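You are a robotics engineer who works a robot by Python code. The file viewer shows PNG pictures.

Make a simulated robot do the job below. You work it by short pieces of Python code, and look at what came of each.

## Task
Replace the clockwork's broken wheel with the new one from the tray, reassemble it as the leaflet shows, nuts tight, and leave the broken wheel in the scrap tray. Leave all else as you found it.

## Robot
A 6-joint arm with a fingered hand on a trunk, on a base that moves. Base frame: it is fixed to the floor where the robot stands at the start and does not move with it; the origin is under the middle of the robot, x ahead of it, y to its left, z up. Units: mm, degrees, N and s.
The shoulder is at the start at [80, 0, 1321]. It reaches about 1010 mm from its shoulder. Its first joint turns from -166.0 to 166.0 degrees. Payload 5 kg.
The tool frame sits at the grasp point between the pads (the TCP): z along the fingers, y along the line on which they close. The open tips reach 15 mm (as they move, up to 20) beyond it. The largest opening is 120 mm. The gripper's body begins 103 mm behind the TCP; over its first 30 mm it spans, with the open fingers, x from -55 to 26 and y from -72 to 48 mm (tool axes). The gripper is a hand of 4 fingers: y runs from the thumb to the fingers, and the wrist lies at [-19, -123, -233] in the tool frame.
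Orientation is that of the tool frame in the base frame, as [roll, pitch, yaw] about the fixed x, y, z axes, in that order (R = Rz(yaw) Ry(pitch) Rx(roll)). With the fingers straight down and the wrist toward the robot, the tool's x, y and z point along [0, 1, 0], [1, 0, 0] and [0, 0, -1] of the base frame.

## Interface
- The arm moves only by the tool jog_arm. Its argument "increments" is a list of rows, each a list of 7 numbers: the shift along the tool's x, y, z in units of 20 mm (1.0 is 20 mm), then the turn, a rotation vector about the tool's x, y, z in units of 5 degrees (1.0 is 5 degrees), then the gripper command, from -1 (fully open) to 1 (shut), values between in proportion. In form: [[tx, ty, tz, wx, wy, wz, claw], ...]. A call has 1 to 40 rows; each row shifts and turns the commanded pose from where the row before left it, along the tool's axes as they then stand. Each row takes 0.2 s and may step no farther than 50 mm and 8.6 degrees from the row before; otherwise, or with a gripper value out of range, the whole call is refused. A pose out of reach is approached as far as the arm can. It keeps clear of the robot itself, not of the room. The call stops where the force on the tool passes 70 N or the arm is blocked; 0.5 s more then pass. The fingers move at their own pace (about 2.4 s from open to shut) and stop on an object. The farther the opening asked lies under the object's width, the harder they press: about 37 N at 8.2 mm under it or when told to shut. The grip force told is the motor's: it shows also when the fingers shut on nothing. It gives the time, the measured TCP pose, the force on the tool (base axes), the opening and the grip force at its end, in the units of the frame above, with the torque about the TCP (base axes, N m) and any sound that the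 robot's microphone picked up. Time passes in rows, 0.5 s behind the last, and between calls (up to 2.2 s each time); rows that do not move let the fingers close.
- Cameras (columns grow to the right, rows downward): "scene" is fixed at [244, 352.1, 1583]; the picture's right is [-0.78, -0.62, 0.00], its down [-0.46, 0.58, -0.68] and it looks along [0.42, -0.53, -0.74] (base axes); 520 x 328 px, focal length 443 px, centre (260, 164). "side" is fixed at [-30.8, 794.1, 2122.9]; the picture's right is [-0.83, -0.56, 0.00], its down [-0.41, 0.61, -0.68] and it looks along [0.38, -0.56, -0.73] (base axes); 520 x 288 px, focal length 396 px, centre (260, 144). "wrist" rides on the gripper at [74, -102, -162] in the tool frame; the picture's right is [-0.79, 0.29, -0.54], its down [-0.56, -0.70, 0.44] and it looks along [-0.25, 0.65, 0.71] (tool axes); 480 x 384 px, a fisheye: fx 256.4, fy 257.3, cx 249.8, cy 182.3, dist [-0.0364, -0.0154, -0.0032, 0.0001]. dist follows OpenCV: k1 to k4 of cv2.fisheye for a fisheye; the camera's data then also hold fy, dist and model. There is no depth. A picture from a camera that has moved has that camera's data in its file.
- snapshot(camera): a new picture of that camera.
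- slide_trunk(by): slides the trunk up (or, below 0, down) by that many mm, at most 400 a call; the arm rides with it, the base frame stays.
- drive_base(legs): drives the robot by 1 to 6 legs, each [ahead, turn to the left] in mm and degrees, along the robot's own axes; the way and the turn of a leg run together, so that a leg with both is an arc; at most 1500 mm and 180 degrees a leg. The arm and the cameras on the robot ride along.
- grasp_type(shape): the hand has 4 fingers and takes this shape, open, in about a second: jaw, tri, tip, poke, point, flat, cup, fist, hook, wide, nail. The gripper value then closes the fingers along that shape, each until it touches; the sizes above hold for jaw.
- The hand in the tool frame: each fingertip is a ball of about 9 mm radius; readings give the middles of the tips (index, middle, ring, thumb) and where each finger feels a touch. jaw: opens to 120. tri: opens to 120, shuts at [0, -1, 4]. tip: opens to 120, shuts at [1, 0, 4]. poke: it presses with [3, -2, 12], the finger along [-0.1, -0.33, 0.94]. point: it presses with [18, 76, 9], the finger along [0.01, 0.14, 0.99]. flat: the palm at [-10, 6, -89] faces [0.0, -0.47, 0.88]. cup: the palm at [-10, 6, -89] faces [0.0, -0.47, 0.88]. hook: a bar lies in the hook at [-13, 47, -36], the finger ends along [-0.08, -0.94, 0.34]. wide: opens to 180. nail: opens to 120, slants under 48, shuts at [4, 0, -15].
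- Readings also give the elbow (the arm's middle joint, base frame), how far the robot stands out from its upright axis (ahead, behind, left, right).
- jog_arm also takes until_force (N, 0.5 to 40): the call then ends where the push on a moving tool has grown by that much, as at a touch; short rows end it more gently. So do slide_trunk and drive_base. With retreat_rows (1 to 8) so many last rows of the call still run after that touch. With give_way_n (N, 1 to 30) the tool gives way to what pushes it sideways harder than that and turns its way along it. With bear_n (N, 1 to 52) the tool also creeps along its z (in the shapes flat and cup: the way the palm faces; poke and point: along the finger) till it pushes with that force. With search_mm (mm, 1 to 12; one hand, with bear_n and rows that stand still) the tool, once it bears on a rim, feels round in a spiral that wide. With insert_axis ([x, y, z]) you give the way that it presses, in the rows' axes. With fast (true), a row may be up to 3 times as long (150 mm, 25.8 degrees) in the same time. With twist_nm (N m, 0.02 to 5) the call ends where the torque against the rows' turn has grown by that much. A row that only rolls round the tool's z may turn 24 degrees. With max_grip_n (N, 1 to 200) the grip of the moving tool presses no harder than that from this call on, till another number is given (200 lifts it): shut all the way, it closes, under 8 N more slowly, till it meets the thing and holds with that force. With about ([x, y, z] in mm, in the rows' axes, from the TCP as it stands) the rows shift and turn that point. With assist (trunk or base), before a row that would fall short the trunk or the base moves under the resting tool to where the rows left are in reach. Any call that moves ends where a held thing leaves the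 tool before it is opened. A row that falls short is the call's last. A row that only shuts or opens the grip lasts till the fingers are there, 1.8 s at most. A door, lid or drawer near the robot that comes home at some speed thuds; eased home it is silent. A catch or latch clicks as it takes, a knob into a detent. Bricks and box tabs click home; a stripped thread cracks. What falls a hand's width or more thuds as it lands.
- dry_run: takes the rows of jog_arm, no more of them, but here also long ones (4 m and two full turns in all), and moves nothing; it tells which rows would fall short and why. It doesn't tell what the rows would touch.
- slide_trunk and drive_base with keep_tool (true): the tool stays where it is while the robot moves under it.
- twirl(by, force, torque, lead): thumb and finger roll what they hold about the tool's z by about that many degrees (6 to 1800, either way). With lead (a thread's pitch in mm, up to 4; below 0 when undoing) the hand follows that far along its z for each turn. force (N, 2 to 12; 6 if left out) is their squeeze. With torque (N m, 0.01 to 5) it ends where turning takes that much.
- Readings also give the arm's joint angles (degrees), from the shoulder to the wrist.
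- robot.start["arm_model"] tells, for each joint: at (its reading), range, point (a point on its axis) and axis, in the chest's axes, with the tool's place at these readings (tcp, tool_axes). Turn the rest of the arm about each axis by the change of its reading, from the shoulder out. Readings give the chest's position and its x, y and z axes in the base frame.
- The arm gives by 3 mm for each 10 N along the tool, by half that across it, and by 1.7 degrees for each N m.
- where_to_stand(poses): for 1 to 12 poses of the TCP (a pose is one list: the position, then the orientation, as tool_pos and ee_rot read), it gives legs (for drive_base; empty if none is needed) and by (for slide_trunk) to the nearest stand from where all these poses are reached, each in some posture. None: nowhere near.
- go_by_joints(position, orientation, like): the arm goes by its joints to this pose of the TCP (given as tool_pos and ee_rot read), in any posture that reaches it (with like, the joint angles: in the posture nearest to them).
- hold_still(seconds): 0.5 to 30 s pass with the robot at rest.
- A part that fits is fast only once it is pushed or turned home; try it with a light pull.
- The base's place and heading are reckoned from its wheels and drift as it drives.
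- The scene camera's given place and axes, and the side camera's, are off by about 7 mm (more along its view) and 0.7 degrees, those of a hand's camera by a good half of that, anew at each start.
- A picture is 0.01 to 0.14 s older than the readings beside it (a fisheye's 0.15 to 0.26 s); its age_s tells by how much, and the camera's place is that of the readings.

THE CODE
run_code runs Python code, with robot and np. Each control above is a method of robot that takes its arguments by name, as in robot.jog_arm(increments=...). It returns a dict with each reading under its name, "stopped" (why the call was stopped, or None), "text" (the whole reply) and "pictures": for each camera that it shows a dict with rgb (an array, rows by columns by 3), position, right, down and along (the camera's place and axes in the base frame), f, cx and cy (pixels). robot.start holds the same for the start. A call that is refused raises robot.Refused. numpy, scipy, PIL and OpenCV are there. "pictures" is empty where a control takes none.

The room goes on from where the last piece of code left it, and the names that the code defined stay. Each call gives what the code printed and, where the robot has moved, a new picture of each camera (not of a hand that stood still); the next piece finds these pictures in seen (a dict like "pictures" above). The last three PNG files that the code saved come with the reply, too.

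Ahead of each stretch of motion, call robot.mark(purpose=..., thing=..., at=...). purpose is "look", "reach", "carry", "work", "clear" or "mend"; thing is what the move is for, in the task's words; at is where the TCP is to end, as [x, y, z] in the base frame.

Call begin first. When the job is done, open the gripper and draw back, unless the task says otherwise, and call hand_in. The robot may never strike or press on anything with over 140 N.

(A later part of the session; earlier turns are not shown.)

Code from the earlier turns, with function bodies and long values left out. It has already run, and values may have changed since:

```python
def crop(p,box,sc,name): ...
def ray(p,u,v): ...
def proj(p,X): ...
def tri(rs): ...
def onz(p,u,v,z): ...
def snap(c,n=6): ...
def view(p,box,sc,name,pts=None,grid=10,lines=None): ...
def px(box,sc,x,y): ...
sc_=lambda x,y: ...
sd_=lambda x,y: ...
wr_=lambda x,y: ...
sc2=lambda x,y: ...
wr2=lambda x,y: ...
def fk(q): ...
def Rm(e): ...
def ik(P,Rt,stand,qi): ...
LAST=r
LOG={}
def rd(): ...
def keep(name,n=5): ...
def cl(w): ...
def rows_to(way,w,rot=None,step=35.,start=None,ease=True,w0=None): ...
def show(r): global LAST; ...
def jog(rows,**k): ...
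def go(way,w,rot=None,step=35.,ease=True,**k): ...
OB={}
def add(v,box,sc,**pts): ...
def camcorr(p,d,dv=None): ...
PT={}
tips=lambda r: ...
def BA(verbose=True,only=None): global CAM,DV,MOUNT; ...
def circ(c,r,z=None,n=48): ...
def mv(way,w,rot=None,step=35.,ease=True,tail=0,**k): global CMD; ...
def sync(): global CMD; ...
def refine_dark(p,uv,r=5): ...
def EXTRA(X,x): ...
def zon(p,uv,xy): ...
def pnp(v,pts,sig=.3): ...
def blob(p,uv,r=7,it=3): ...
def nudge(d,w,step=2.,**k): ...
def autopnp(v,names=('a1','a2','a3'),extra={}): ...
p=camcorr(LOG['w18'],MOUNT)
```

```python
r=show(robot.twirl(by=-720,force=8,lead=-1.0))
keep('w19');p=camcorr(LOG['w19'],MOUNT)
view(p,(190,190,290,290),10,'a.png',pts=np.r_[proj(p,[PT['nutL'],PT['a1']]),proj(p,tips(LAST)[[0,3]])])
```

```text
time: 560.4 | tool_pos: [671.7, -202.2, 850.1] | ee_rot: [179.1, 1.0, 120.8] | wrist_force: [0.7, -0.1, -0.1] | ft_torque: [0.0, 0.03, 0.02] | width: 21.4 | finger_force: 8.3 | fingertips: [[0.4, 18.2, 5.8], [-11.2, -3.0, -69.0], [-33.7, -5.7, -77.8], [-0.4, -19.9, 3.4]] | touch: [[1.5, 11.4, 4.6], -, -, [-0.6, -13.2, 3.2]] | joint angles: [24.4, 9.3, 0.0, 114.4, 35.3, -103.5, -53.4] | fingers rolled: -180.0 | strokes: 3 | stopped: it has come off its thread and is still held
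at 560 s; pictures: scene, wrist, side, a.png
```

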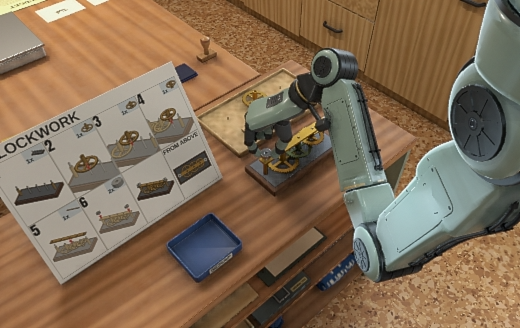

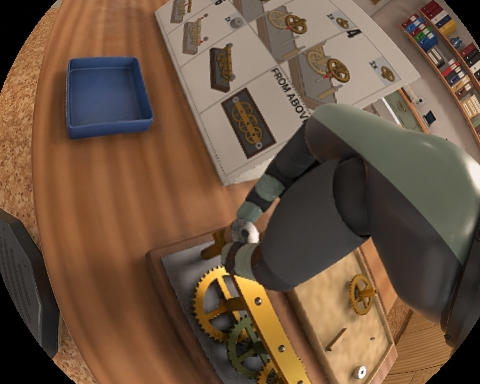

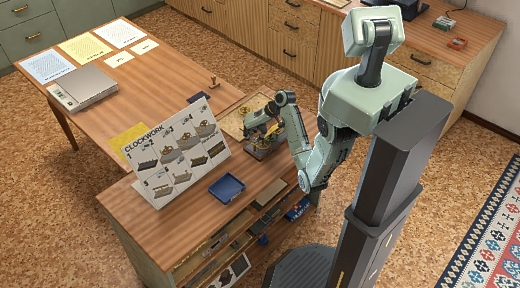

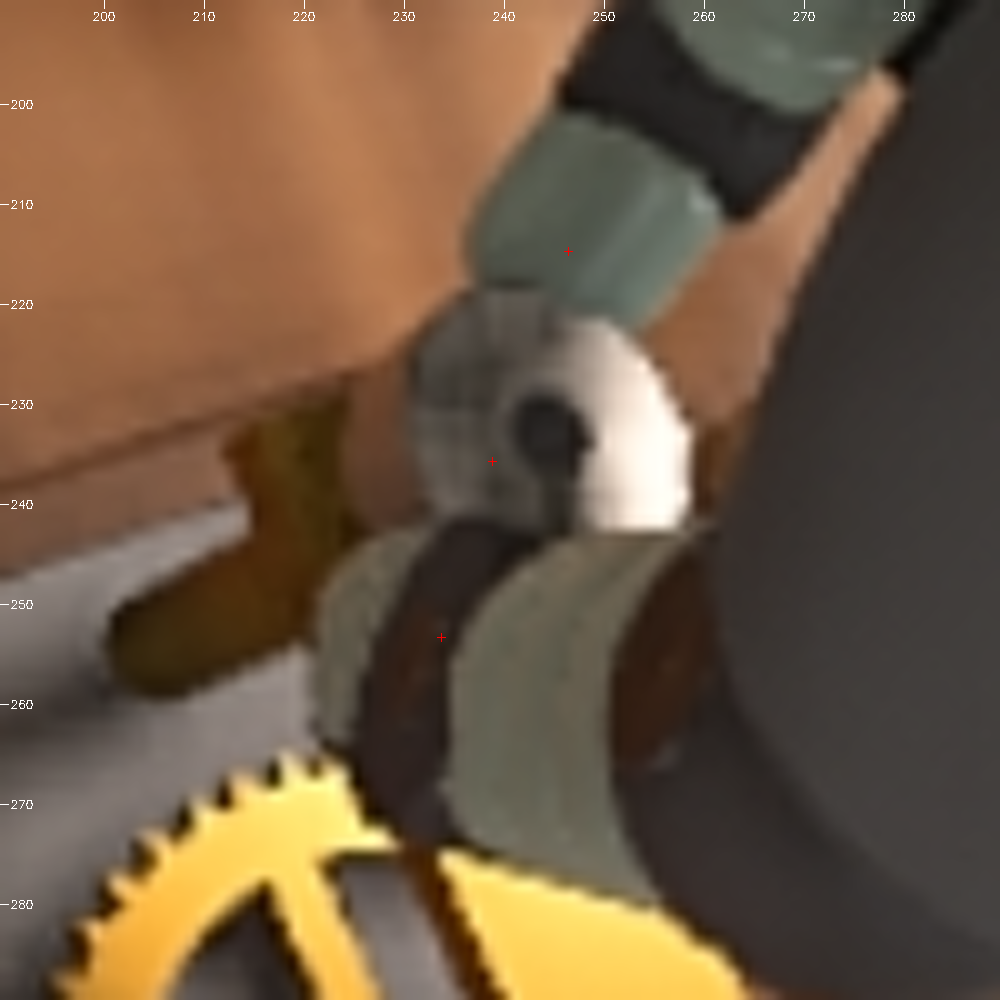

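```python
CMD=[np.array([671.3,-202.9,850.1]),np.array([179.1,1.0,120.8])]
robot.mark(purpose="carry",thing="left nut",at=[856,-277,771])
mv([671.3,-202.9,866],0,rot=CMD[1],step=6,ease=False,max_grip_n=8)
mv([[685,-210,873],[790,-258,850],[848,-275,810],[856,-277,790],[856,-277,779]],0,step=30)
mv([856,-277,765],0,step=1,ease=False,until_force=2)
keep('w20h')
```

```text
time: 561.4 | tool_pos: [670.0, -203.4, 866.5] | ee_rot: [179.3, 1.1, 120.9] | wrist_force: [1.0, -0.4, -0.2] | ft_torque: [0.0, 0.04, 0.0] | width: 21.4 | finger_force: 8.1 | fingertips: [[0.4, 18.2, 5.8], [-11.2, -3.0, -69.0], [-33.7, -5.7, -77.8], [-0.4, -19.9, 3.4]] | touch: [[2.5, 11.0, 4.6], -, -, [-1.0, -12.4, 3.3]] | joint angles: [24.5, 10.6, 0.0, 115.8, 35.8, -105.8, -51.8] | joints allow a turn about the tool's z of: [120.0, -20.0]
   read-cmd [-1.3 -0.5  0.5] stopped: None
time: 563.8 | tool_pos: [854.5, -274.7, 781.3] | ee_rot: [179.9, 0.1, 80.3] | wrist_force: [0.1, 0.3, -0.3] | ft_torque: [-0.02, 0.02, -0.04] | width: 21.4 | finger_force: 8.1 | fingertips: [[0.4, 18.2, 5.8], [-11.2, -3.0, -69.0], [-33.7, -5.7, -77.8], [-0.4, -19.9, 3.4]] | touch: [[1.7, 11.6, 4.4], -, -, [-1.3, -12.6, 2.2]] | joint angles: [13.5, 24.3, 0.0, 80.3, 10.2, -68.9, -16.9] | joints allow a turn about the tool's z of: [110.0, -70.0]
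   read-cmd [-1.5  2.3  2.3] stopped: None
time: 566.4 | tool_pos: [857.5, -276.7, 771.4] | ee_rot: [179.8, 0.2, 80.2] | wrist_force: [0.3, -0.5, 0.8] | ft_torque: [0.01, -0.03, -0.03] | width: 21.5 | finger_force: 7.8 | fingertips: [[0.4, 18.2, 5.8], [-11.2, -3.0, -69.0], [-33.7, -5.7, -77.8], [0.1, -20.3, 2.6]] | touch: [[2.9, 12.0, 6.6], -, -, [-1.1, -13.6, 2.6]] | joint angles: [13.6, 24.3, 0.0, 78.6, 10.4, -67.1, -17.3] | joints allow a turn about the tool's z of: [110.0, -70.0] | stopped in row 11: the force on the tool changed by as much as was asked; the commanded pose now lies on the row's line, as far along as the tool got
   read-cmd [0. 0. 0.] stopped: stopped in row 11: the force on the tool changed by as much as was asked; the commanded pose now lies on the row's line, as far along as the tool got
at 566 s; pictures: scene, wrist, side
```

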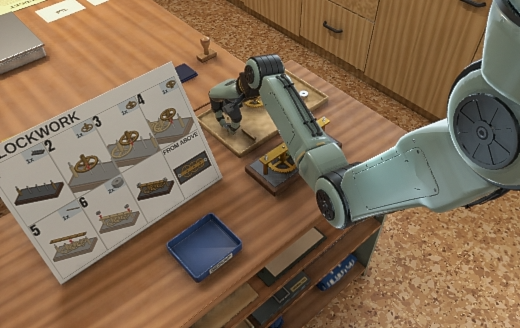

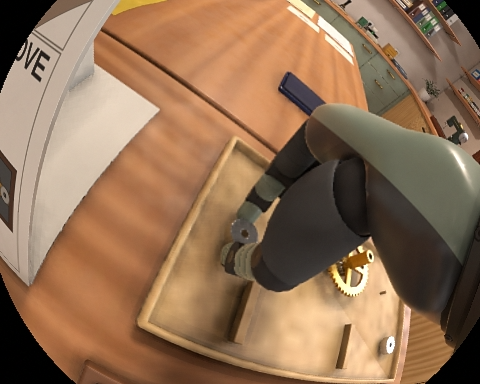

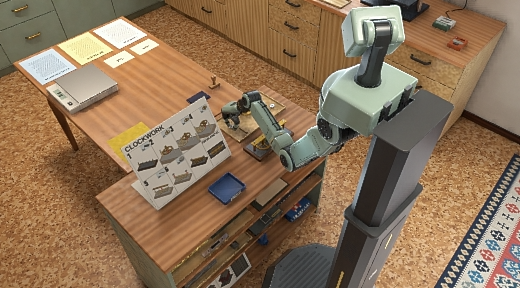

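```python
robot.mark(purpose="clear",thing="left nut",at=[857,-277,772])
jog([[0,0,0,0,0,0,cl(36)]])
keep('w20');p=camcorr(LOG['w20'],MOUNT)
view(p,(120,120,420,384),4,'a.png',pts=proj(p,list(PT.values())))
U=(PT['nutL']-PT['nutR']);U[2]=0;LB=np.linalg.norm(U);U/=LB;N=np.array([U[1],-U[0],0]);BC=(PT['nutL']+PT['nutR'])/2
print(U,N,LB,BC,np.degrees(np.arctan2(U[1],U[0])),[( (PT[k]-BC)@U,(PT[k]-BC)@N) for k in('a1','a2','a3')])
def seg(a,b,n=20): return np.linspace(a,b,n)
def rect(c,l,w,z,u=None):
    u=U if u is None else u;n=np.array([u[1],-u[0],0]);c=np.array([c[0],c[1],z])
    q=[c+u*l/2+n*w/2,c+u*l/2-n*w/2,c-u*l/2-n*w/2,c-u*l/2+n*w/2]
    return np.concatenate([seg(q[i],q[(i+1)%4]) for i in range(4)])
ZB=828.3
p=CAM['w8'];view(p,(105,50,250,270),6,'b.png',lines=[proj(p,rect(BC,218,24,ZB)),proj(p,rect(BC,218,24,ZB-5))])
p=CAM['w0'];view(p,(95,0,190,75),13,'c.png',lines=[proj(p,rect(BC,218,24,ZB)),proj(p,rect(BC,218,24,ZB-5))])
```

```text
time: 568.3 | tool_pos: [857.0, -276.3, 772.1] | ee_rot: [179.8, 0.2, 80.2] | wrist_force: [-0.2, -0.2, 0.9] | mean force: [-0.1, 0.07, 0.44] | ft_torque: [-0.01, -0.03, 0.01] | width: 37.2 | finger_force: 0.0 | fingertips: [[-0.5, 28.8, 5.6], [-11.1, -4.7, -55.9], [-32.8, -8.7, -65.6], [0.8, -29.5, 3.0]] | touch: [[4.4, 31.2, 15.9], -, -, -] | joint angles: [13.7, 24.3, 0.0, 78.7, 10.4, -67.2, -17.4] | joints allow a turn about the tool's z of: [110.0, -70.0]
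[0.17260158 0.98499172 0.        ] [ 0.98499172 -0.17260158  0.        ] 196.0662140032574 [ 654.05733082 -300.51921271  842.06004521] 80.0608847317176 [(np.float64(42.14541315269215), np.float64(0.16504537036435474)), (np.float64(-8.889988669540466), np.float64(0.2668702213286564)), (np.float64(-56.01513963201288), np.float64(0.18163947883969173))]
at 568 s; pictures: scene, wrist, side, a.png, b.png, c.png
```

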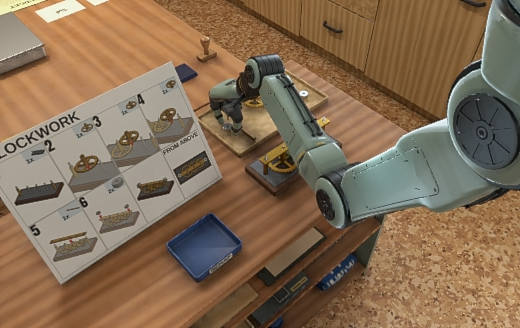

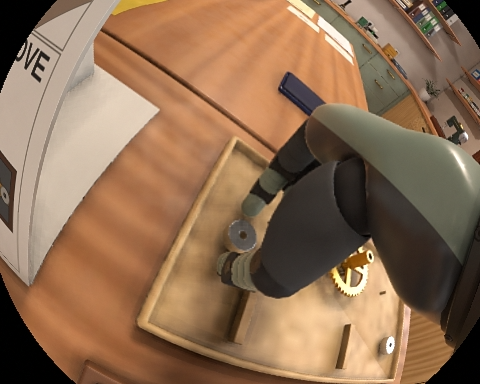

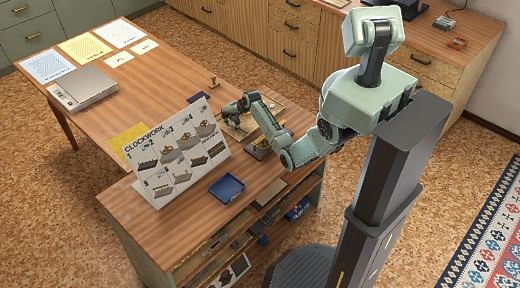

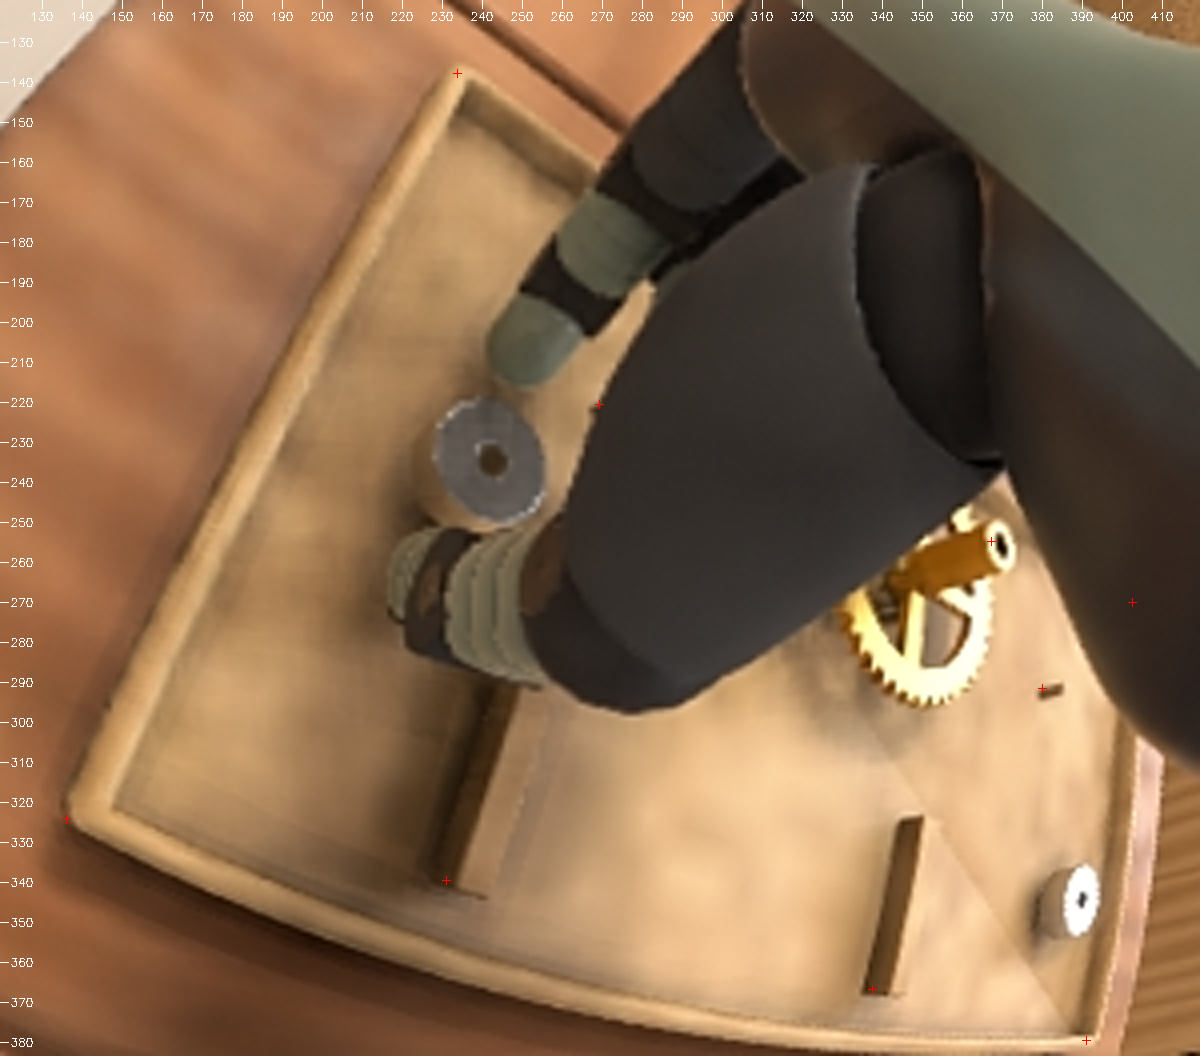

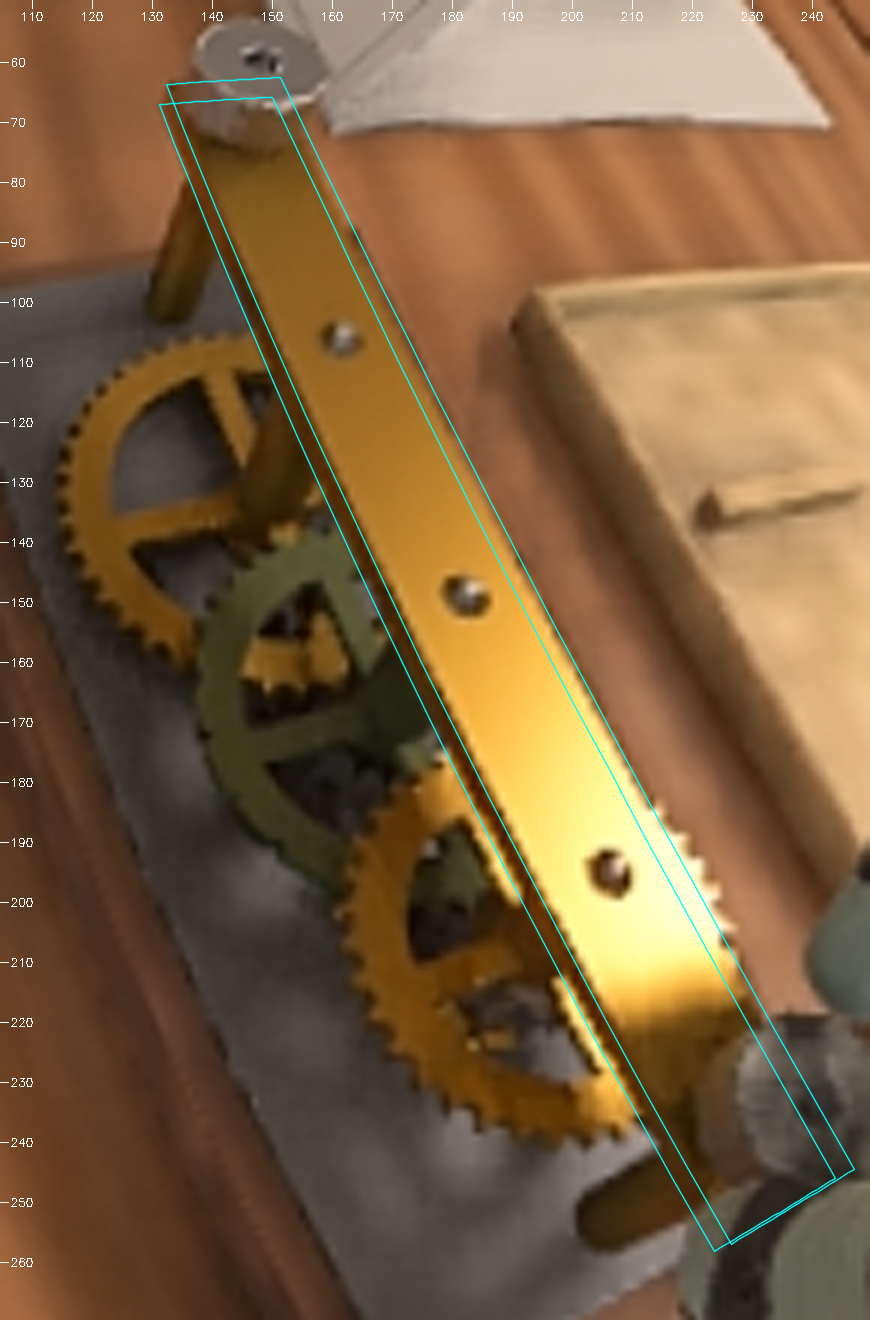

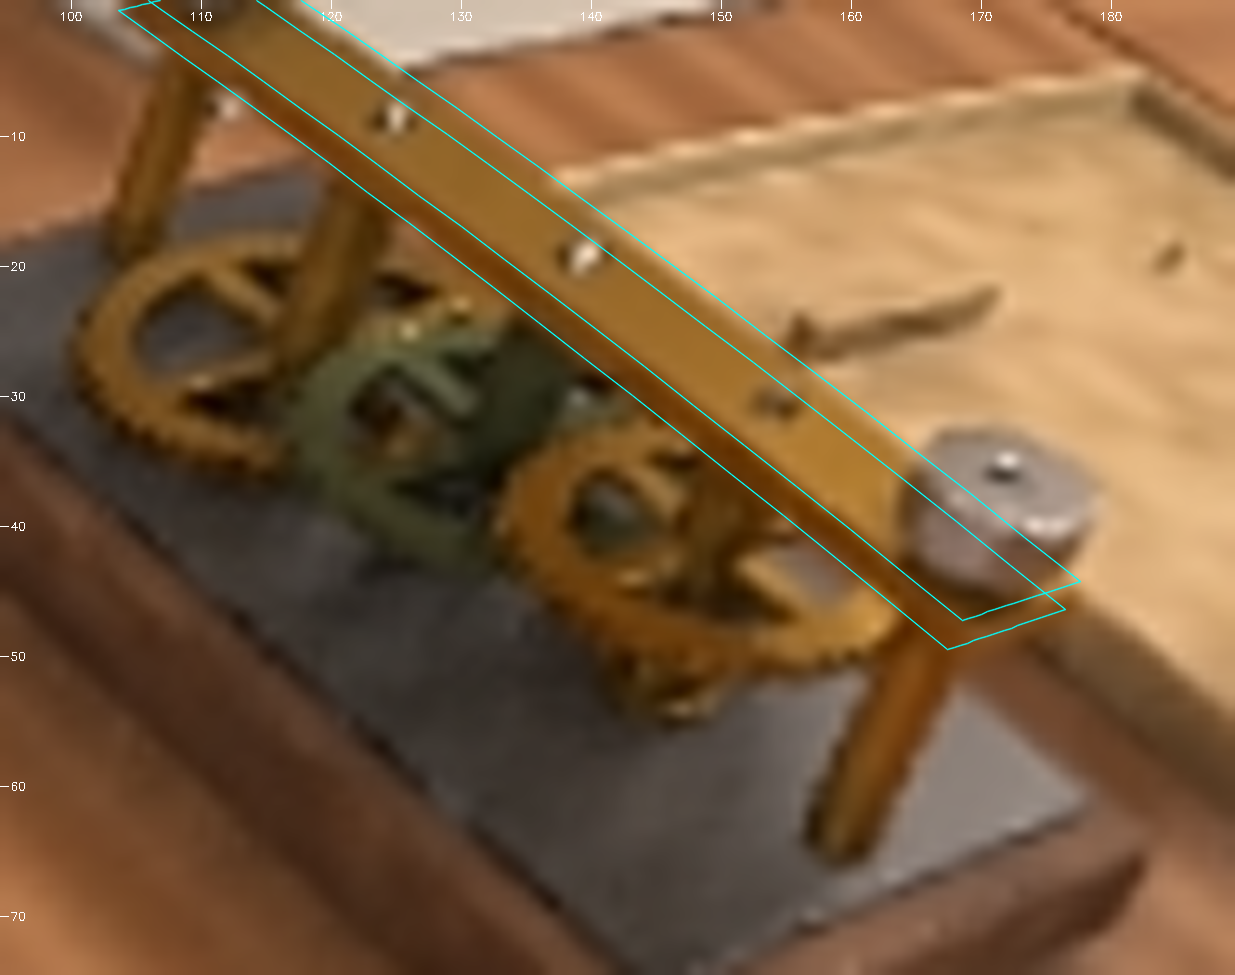

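```python
add('w20',(120,120),4,new=(1001,545),pinR=(1050,691))
OB[('nutRt','w20')]=px((120,120),4,1081,900);OB[('nutRt','w12')]=(243.8,232.8)
BA(only=['new','pinR','nutRt'])
NUTL_TRAY=onz(CAM['w20'],*px((120,120),4,490,459),PT['nutRt'][2]);print(NUTL_TRAY,LOG['w20']['tool']+DV['w20'][:3])
W={'a1':(42,786),'a2':(38,797),'a3':(35,808)}
for v,box,sc,n in [('w7',(20,150,220,285),6,'a.png'),('w5',(65,230,230,384),7,'b.png')]:
    p=CAM[v];view(p,box,sc,n,lines=[proj(p,circ(PT[k],r,z)) for k,(r,z) in W.items()])
p=CAM['w12'];view(p,(100,50,210,225),7,'c.png',lines=[proj(p,circ(PT['new'],38,778)),proj(p,circ(PT['new'],6.5)),proj(p,circ(PT['new'],6.5,778)),proj(p,circ(PT['new'],2.75))])
```

```text
new [ 866.6 -406.8  803.5] [0.6 0.5 0.9]
nutRt [ 774.3 -514.8  773.8] [0.7 0.8 1.2]
pinR [ 851.1 -505.4  763.4] [0.7 0.6 1. ]
mount [ 4.63  3.46  4.01  0.12  0.13 -0.24] [0.55 0.56 0.71 0.1  0.09 0.09] cost 73.8 249
{'w11': [-0.2, 1.44, -0.24, -0.02, 0.05, 0.07], 'w12': [-0.23, -0.38, -0.12, -0.02, 0.01, 0.04], 'w13': [0.65, -0.81, 1.52, -0.12, 0.05, -0.0], 'w20': [0.27, 0.51, -0.66, 0.13, 0.01, 0.04]}
{'w0': {'trNR': [0.6, -1.2]}, 'w2': {'trFL': [-0.3, 0.8]}, 'w1': {'trNR': [1.4, -0.6], 'trNL': [-0.2, -0.8]}, 'w5': {'trNR': [0.2, 1.0]}, 'w13': {'rL': [1.0, 0.7]}, 'tipw2': array([-1. ,  0.5]), 'tipw3': array([-1.1,  1.4])}
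[ 853.06186616 -276.05862467  773.82441292] [ 857.26677805 -275.78563014  771.43624142]
at 568 s; pictures: a.png, b.png, c.png
```

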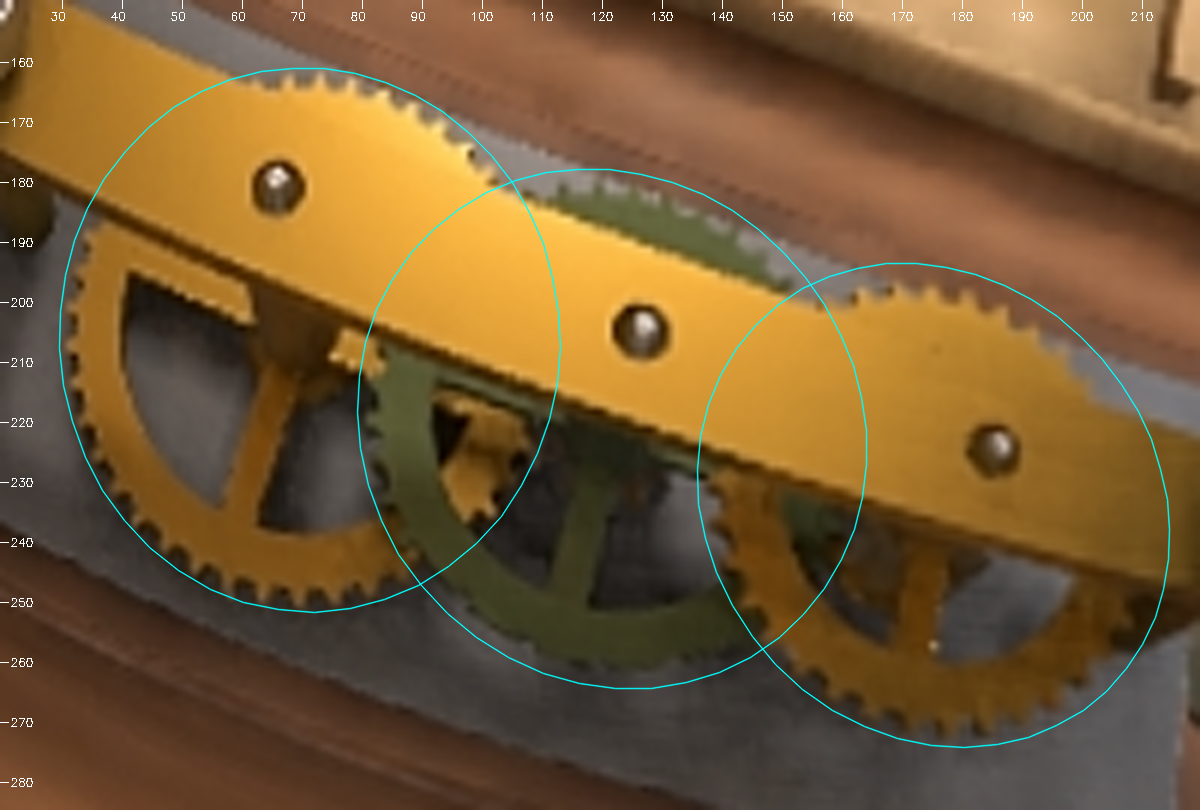

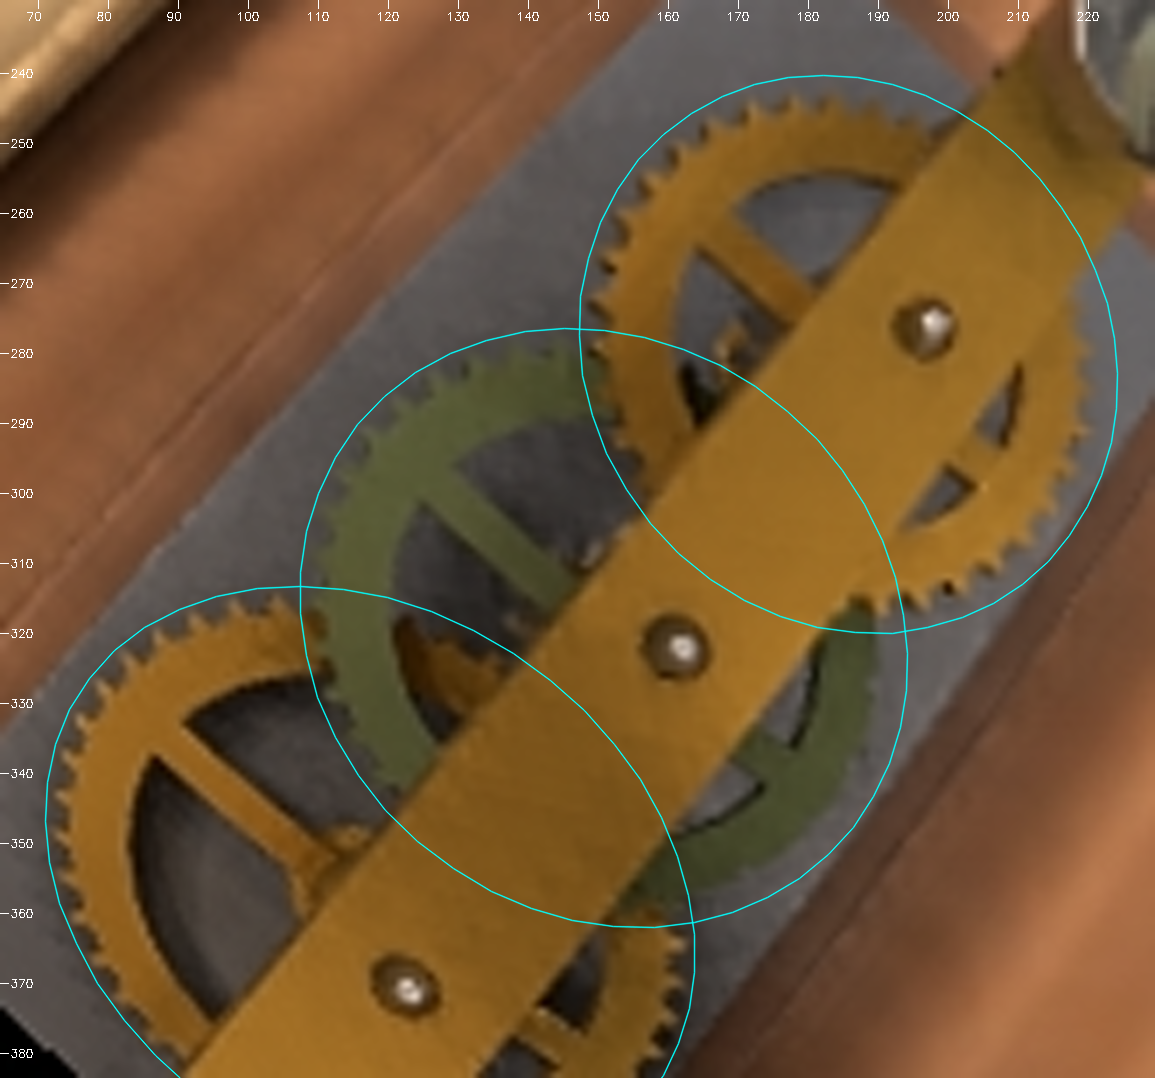

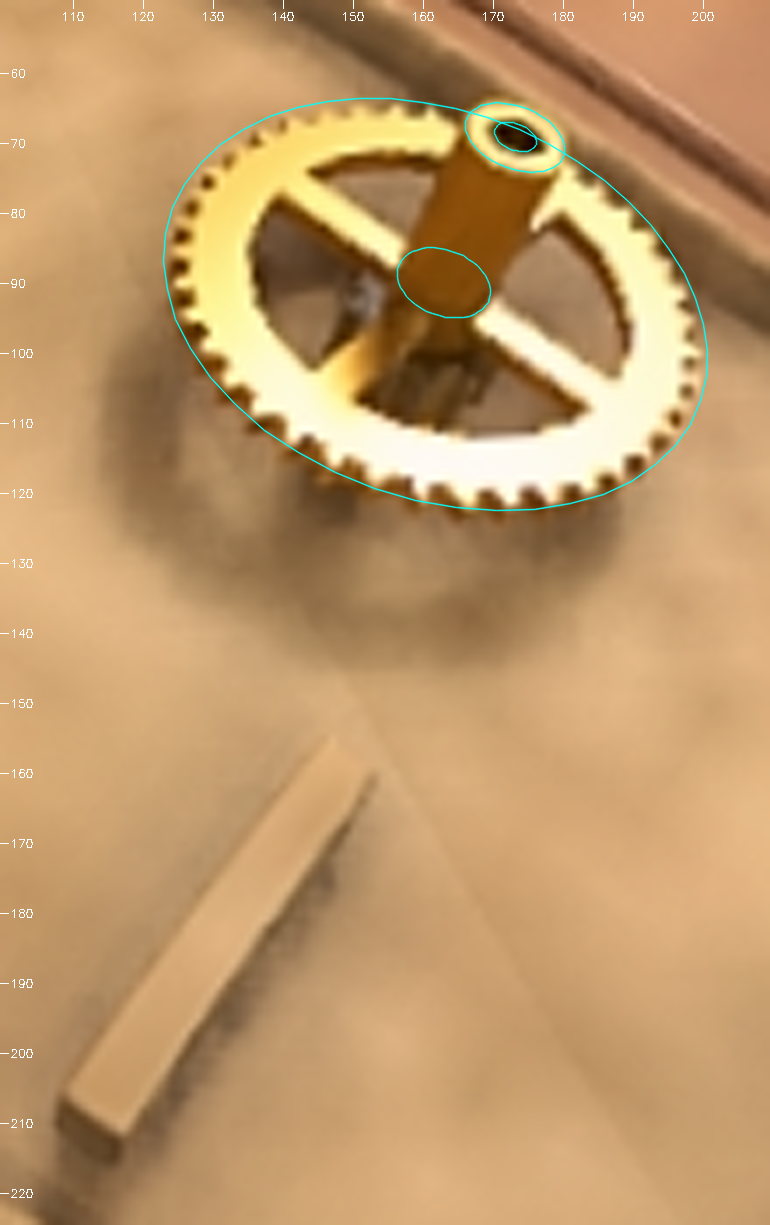

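```python
print(tri([ray(CAM['w12'],*px((100,50),7,62,1093)),ray(CAM['w20'],*px((120,120),4,885,992)),ray(CAM['w5'],*px((0,40),5,600,689)),ray(CAM['w11'],*px((60,40),4,187,700))]))
print(tri([ray(CAM['w12'],*px((100,50),7,333,735)),ray(CAM['w20'],*px((120,120),4,923,817)),ray(CAM['w5'],*px((0,40),5,464,525)),ray(CAM['w11'],*px((60,40),4,325,506))]))
print(tri([ray(CAM['w20'],*px((120,120),4,461,890)),ray(CAM['w5'],*px((0,40),5,172,1080)),ray(CAM['w7'],*px((0,60),5,583,321))]))
print(onz(CAM['w12'],*px((100,50),7,125,1135),767),onz(CAM['w5'],*px((0,40),5,38,874),767))
p=CAM['w12'];view(p,(228,145,258,175),30,'a.png',lines=[proj(p,circ(PT['pinR'],1.5,757)),proj(p,circ(PT['pinR'],1.5,768))])
p=CAM['w5'];view(p,(95,75,125,105),30,'b.png',lines=[proj(p,circ(PT['pinR'],1.5,757)),proj(p,circ(PT['pinR'],1.5,768))])
```

```text
(array([ 751.94392689, -415.40019262,  767.99860764]), [0.47435686733490623, 0.1636885532638656, 0.09791507500060241, 0.5599388978629684])
(array([ 802.19913352, -423.84031085,  768.72142113]), [0.6243701361446823, 0.5949076558982956, 0.3650059755778296, 0.34415953093264295])
(array([ 771.92157785, -288.40437659,  769.35260218]), [0.2069559106535894, 0.8579869151901859, 0.8886620495065022])
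[ 751.45080217 -422.30101352  767.        ] [ 824.41356464 -295.69948514  767.        ]
at 568 s; pictures: a.png, b.png
```

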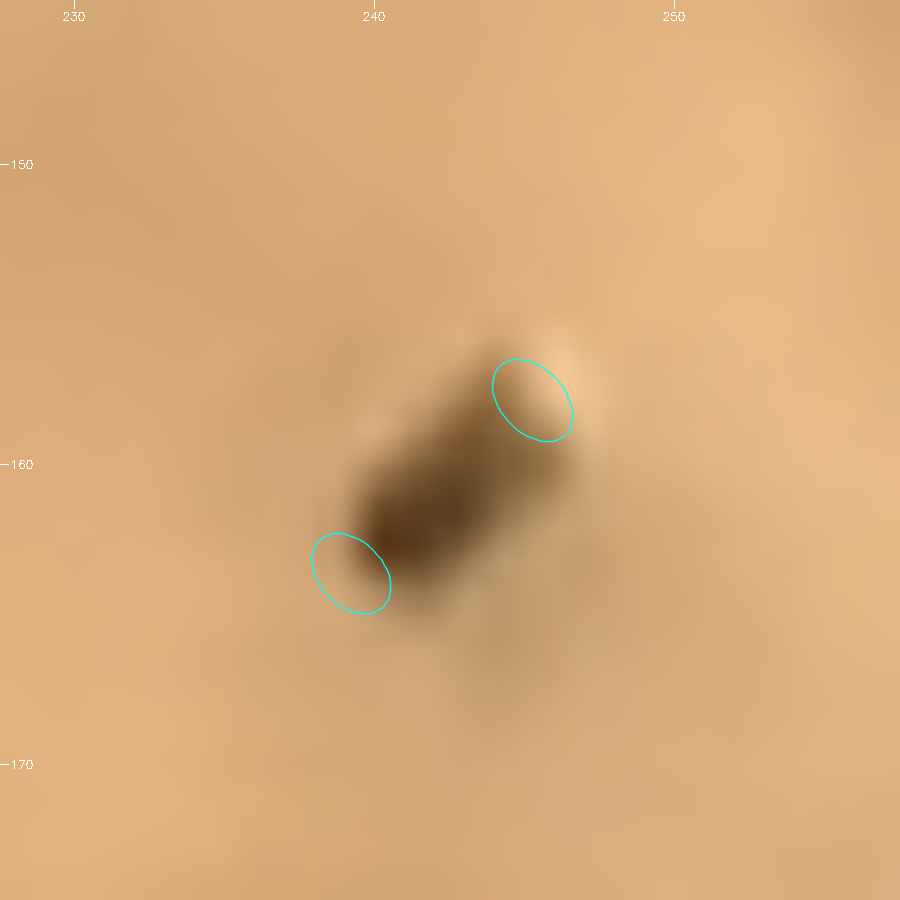

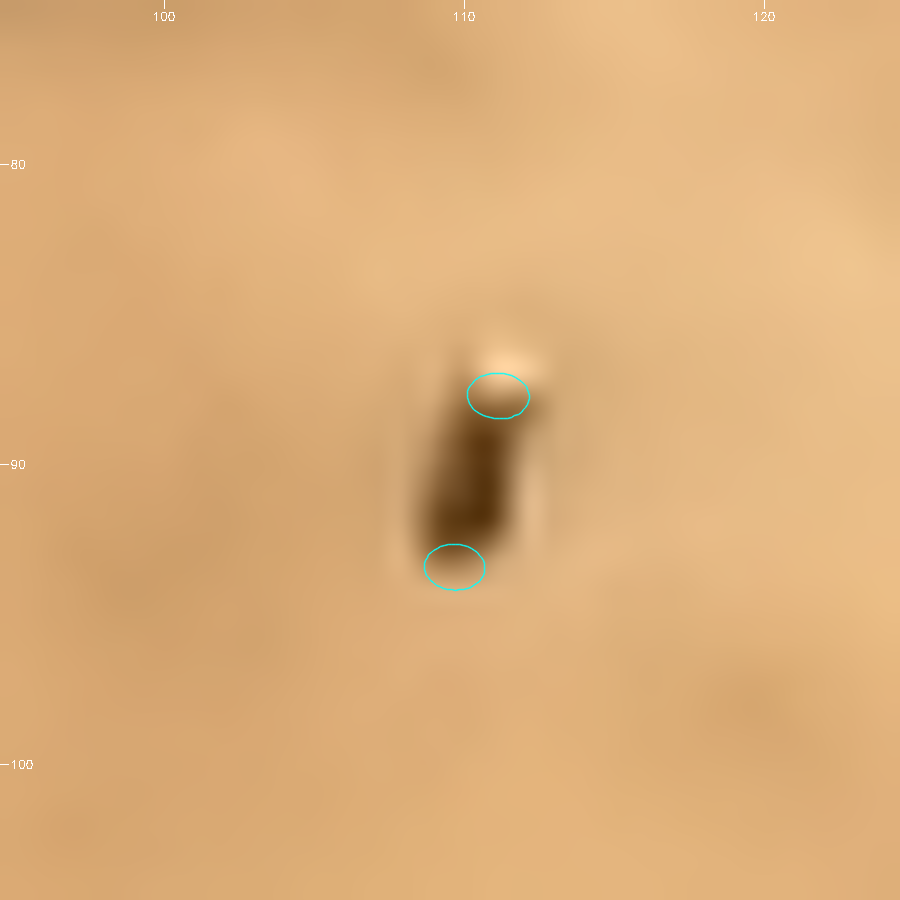

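```python
robot.mark(purpose="reach",thing="clockwork's bridge",at=[654,-300.5,828])
CMD=[np.array([857.0,-276.3,771.5]),np.array([179.8,0.2,80.2])]
mv([[857,-276.3,795],[830,-281,830],[720,-294,868],[665,-299.5,868],[654,-300.5,856],[654,-300.5,840]],38,step=30,tail=1)
keep('w21');p=camcorr(LOG['w21'],MOUNT)
view(p,(110,130,370,330),5,'a.png',pts=proj(p,list(PT.values())))
```

```text
time: 571.1 | tool_pos: [652.8, -303.0, 843.0] | ee_rot: [180.0, 0.0, 80.2] | wrist_force: [-0.3, -0.1, -0.2] | ft_torque: [0.0, 0.01, 0.01] | width: 37.4 | finger_force: 0.0 | fingertips: [[-0.5, 28.8, 5.6], [-11.1, -4.7, -55.9], [-32.8, -8.7, -65.6], [0.3, -30.0, 2.3]] | joint angles: [30.5, 6.6, 0.0, 116.7, 19.2, -91.0, -27.2] | joints allow a turn about the tool's z of: [100.0, -60.0]
   read-cmd [-1.2 -2.5  3. ] stopped: None
at 571 s; pictures: scene, wrist, side, a.png
```

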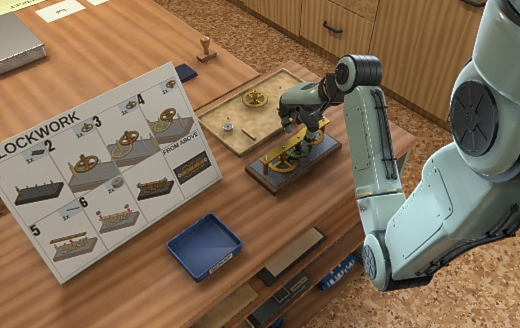

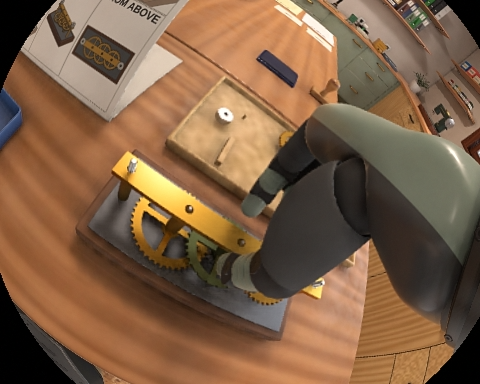

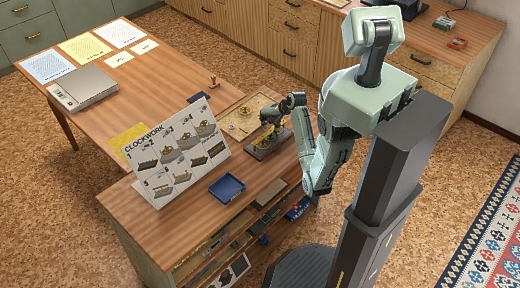

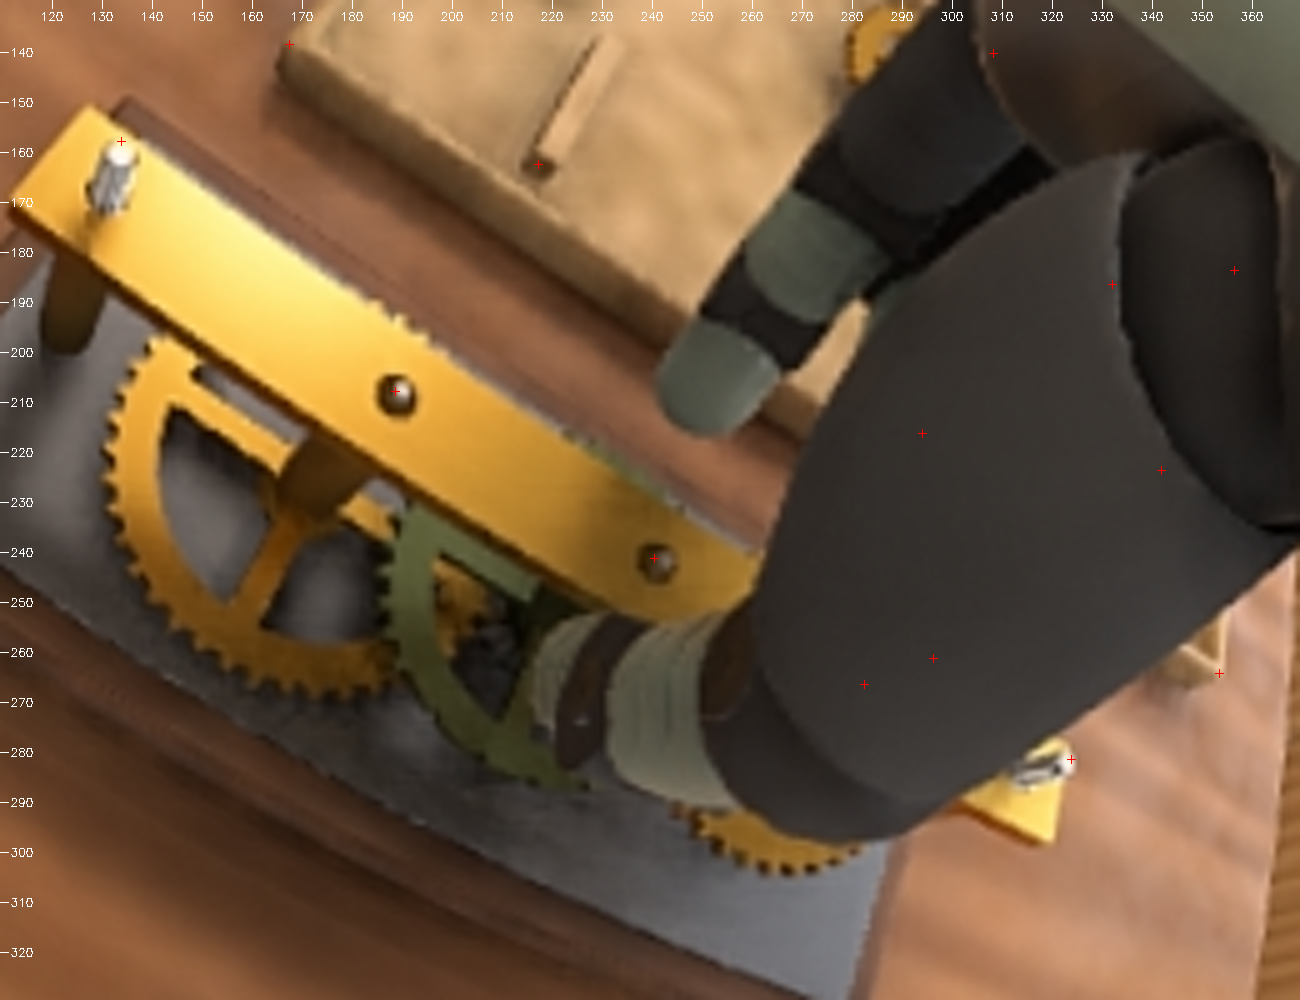

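```python
p0=robot.start['pictures']['wrist'];R0=Rm(robot.start['ee_rot'])
Cs=[];Ps=[]
for k,p in LOG.items():
    R=Rm(p['rot']);C=np.array([p['right'],p['down'],p['along']]).T
    Cs.append(R.T@C);Ps.append(R.T@(p['position']-p['tool']))
    print(k,Ps[-1].round(1),end='; ')
CT=np.median(Cs,0);u,_,vt=np.linalg.svd(CT);CT=u@vt;PTC=np.median(Ps,0)
add('w21',(110,130),5,a1=(396,396),a2=(657,564),rL=(537,165))
view(LOG['w21'],(115,145,155,185),24,'a.png',lines=[proj(camcorr(LOG['w21'],MOUNT),circ(PT['nutL'],3,z)) for z in(828.3,840)])
view(LOG['w21'],(295,265,335,305),24,'b.png',lines=[proj(camcorr(LOG['w21'],MOUNT),circ(PT['nutR'],3,z)) for z in(828.3,840)])
view(LOG['w21'],(60,60,300,350),4,'c.png')
```

```text
w1 [  72.9 -100.4 -161.2]; w2 [  74.3 -103.3 -160.8]; w3 [  73.7  -99.7 -161.5]; w4 [  74.6 -101.5 -161.9]; w5 [  74.2 -100.  -161.4]; w6 [  75.2 -101.1 -160.7]; w7 [  74.   -99.9 -162.4]; w8 [  73.6 -100.9 -160.2]; w9 [  73.8 -100.9 -162.1]; w10 [  73.5 -100.8 -162.1]; w11 [  74.   -99.4 -162.1]; w12h [  74.9  -99.8 -163.3]; w12 [  74.9 -100.  -163.4]; w13 [  73.1 -100.  -161.2]; w14 [  75.3 -101.5 -161.3]; w15 [  72.  -100.9 -162.4]; w16 [  73.2 -100.  -162.1]; w17 [  72.9 -102.  -161.8]; w18 [  73.1 -100.3 -162. ]; w19 [  73.4 -102.4 -160.6]; w20h [  73.5 -100.8 -162.7]; w20 [  72.3 -102.2 -161.6]; w21 [  73.9 -100.2 -160.8];
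at 571 s; pictures: a.png, b.png, c.png
```

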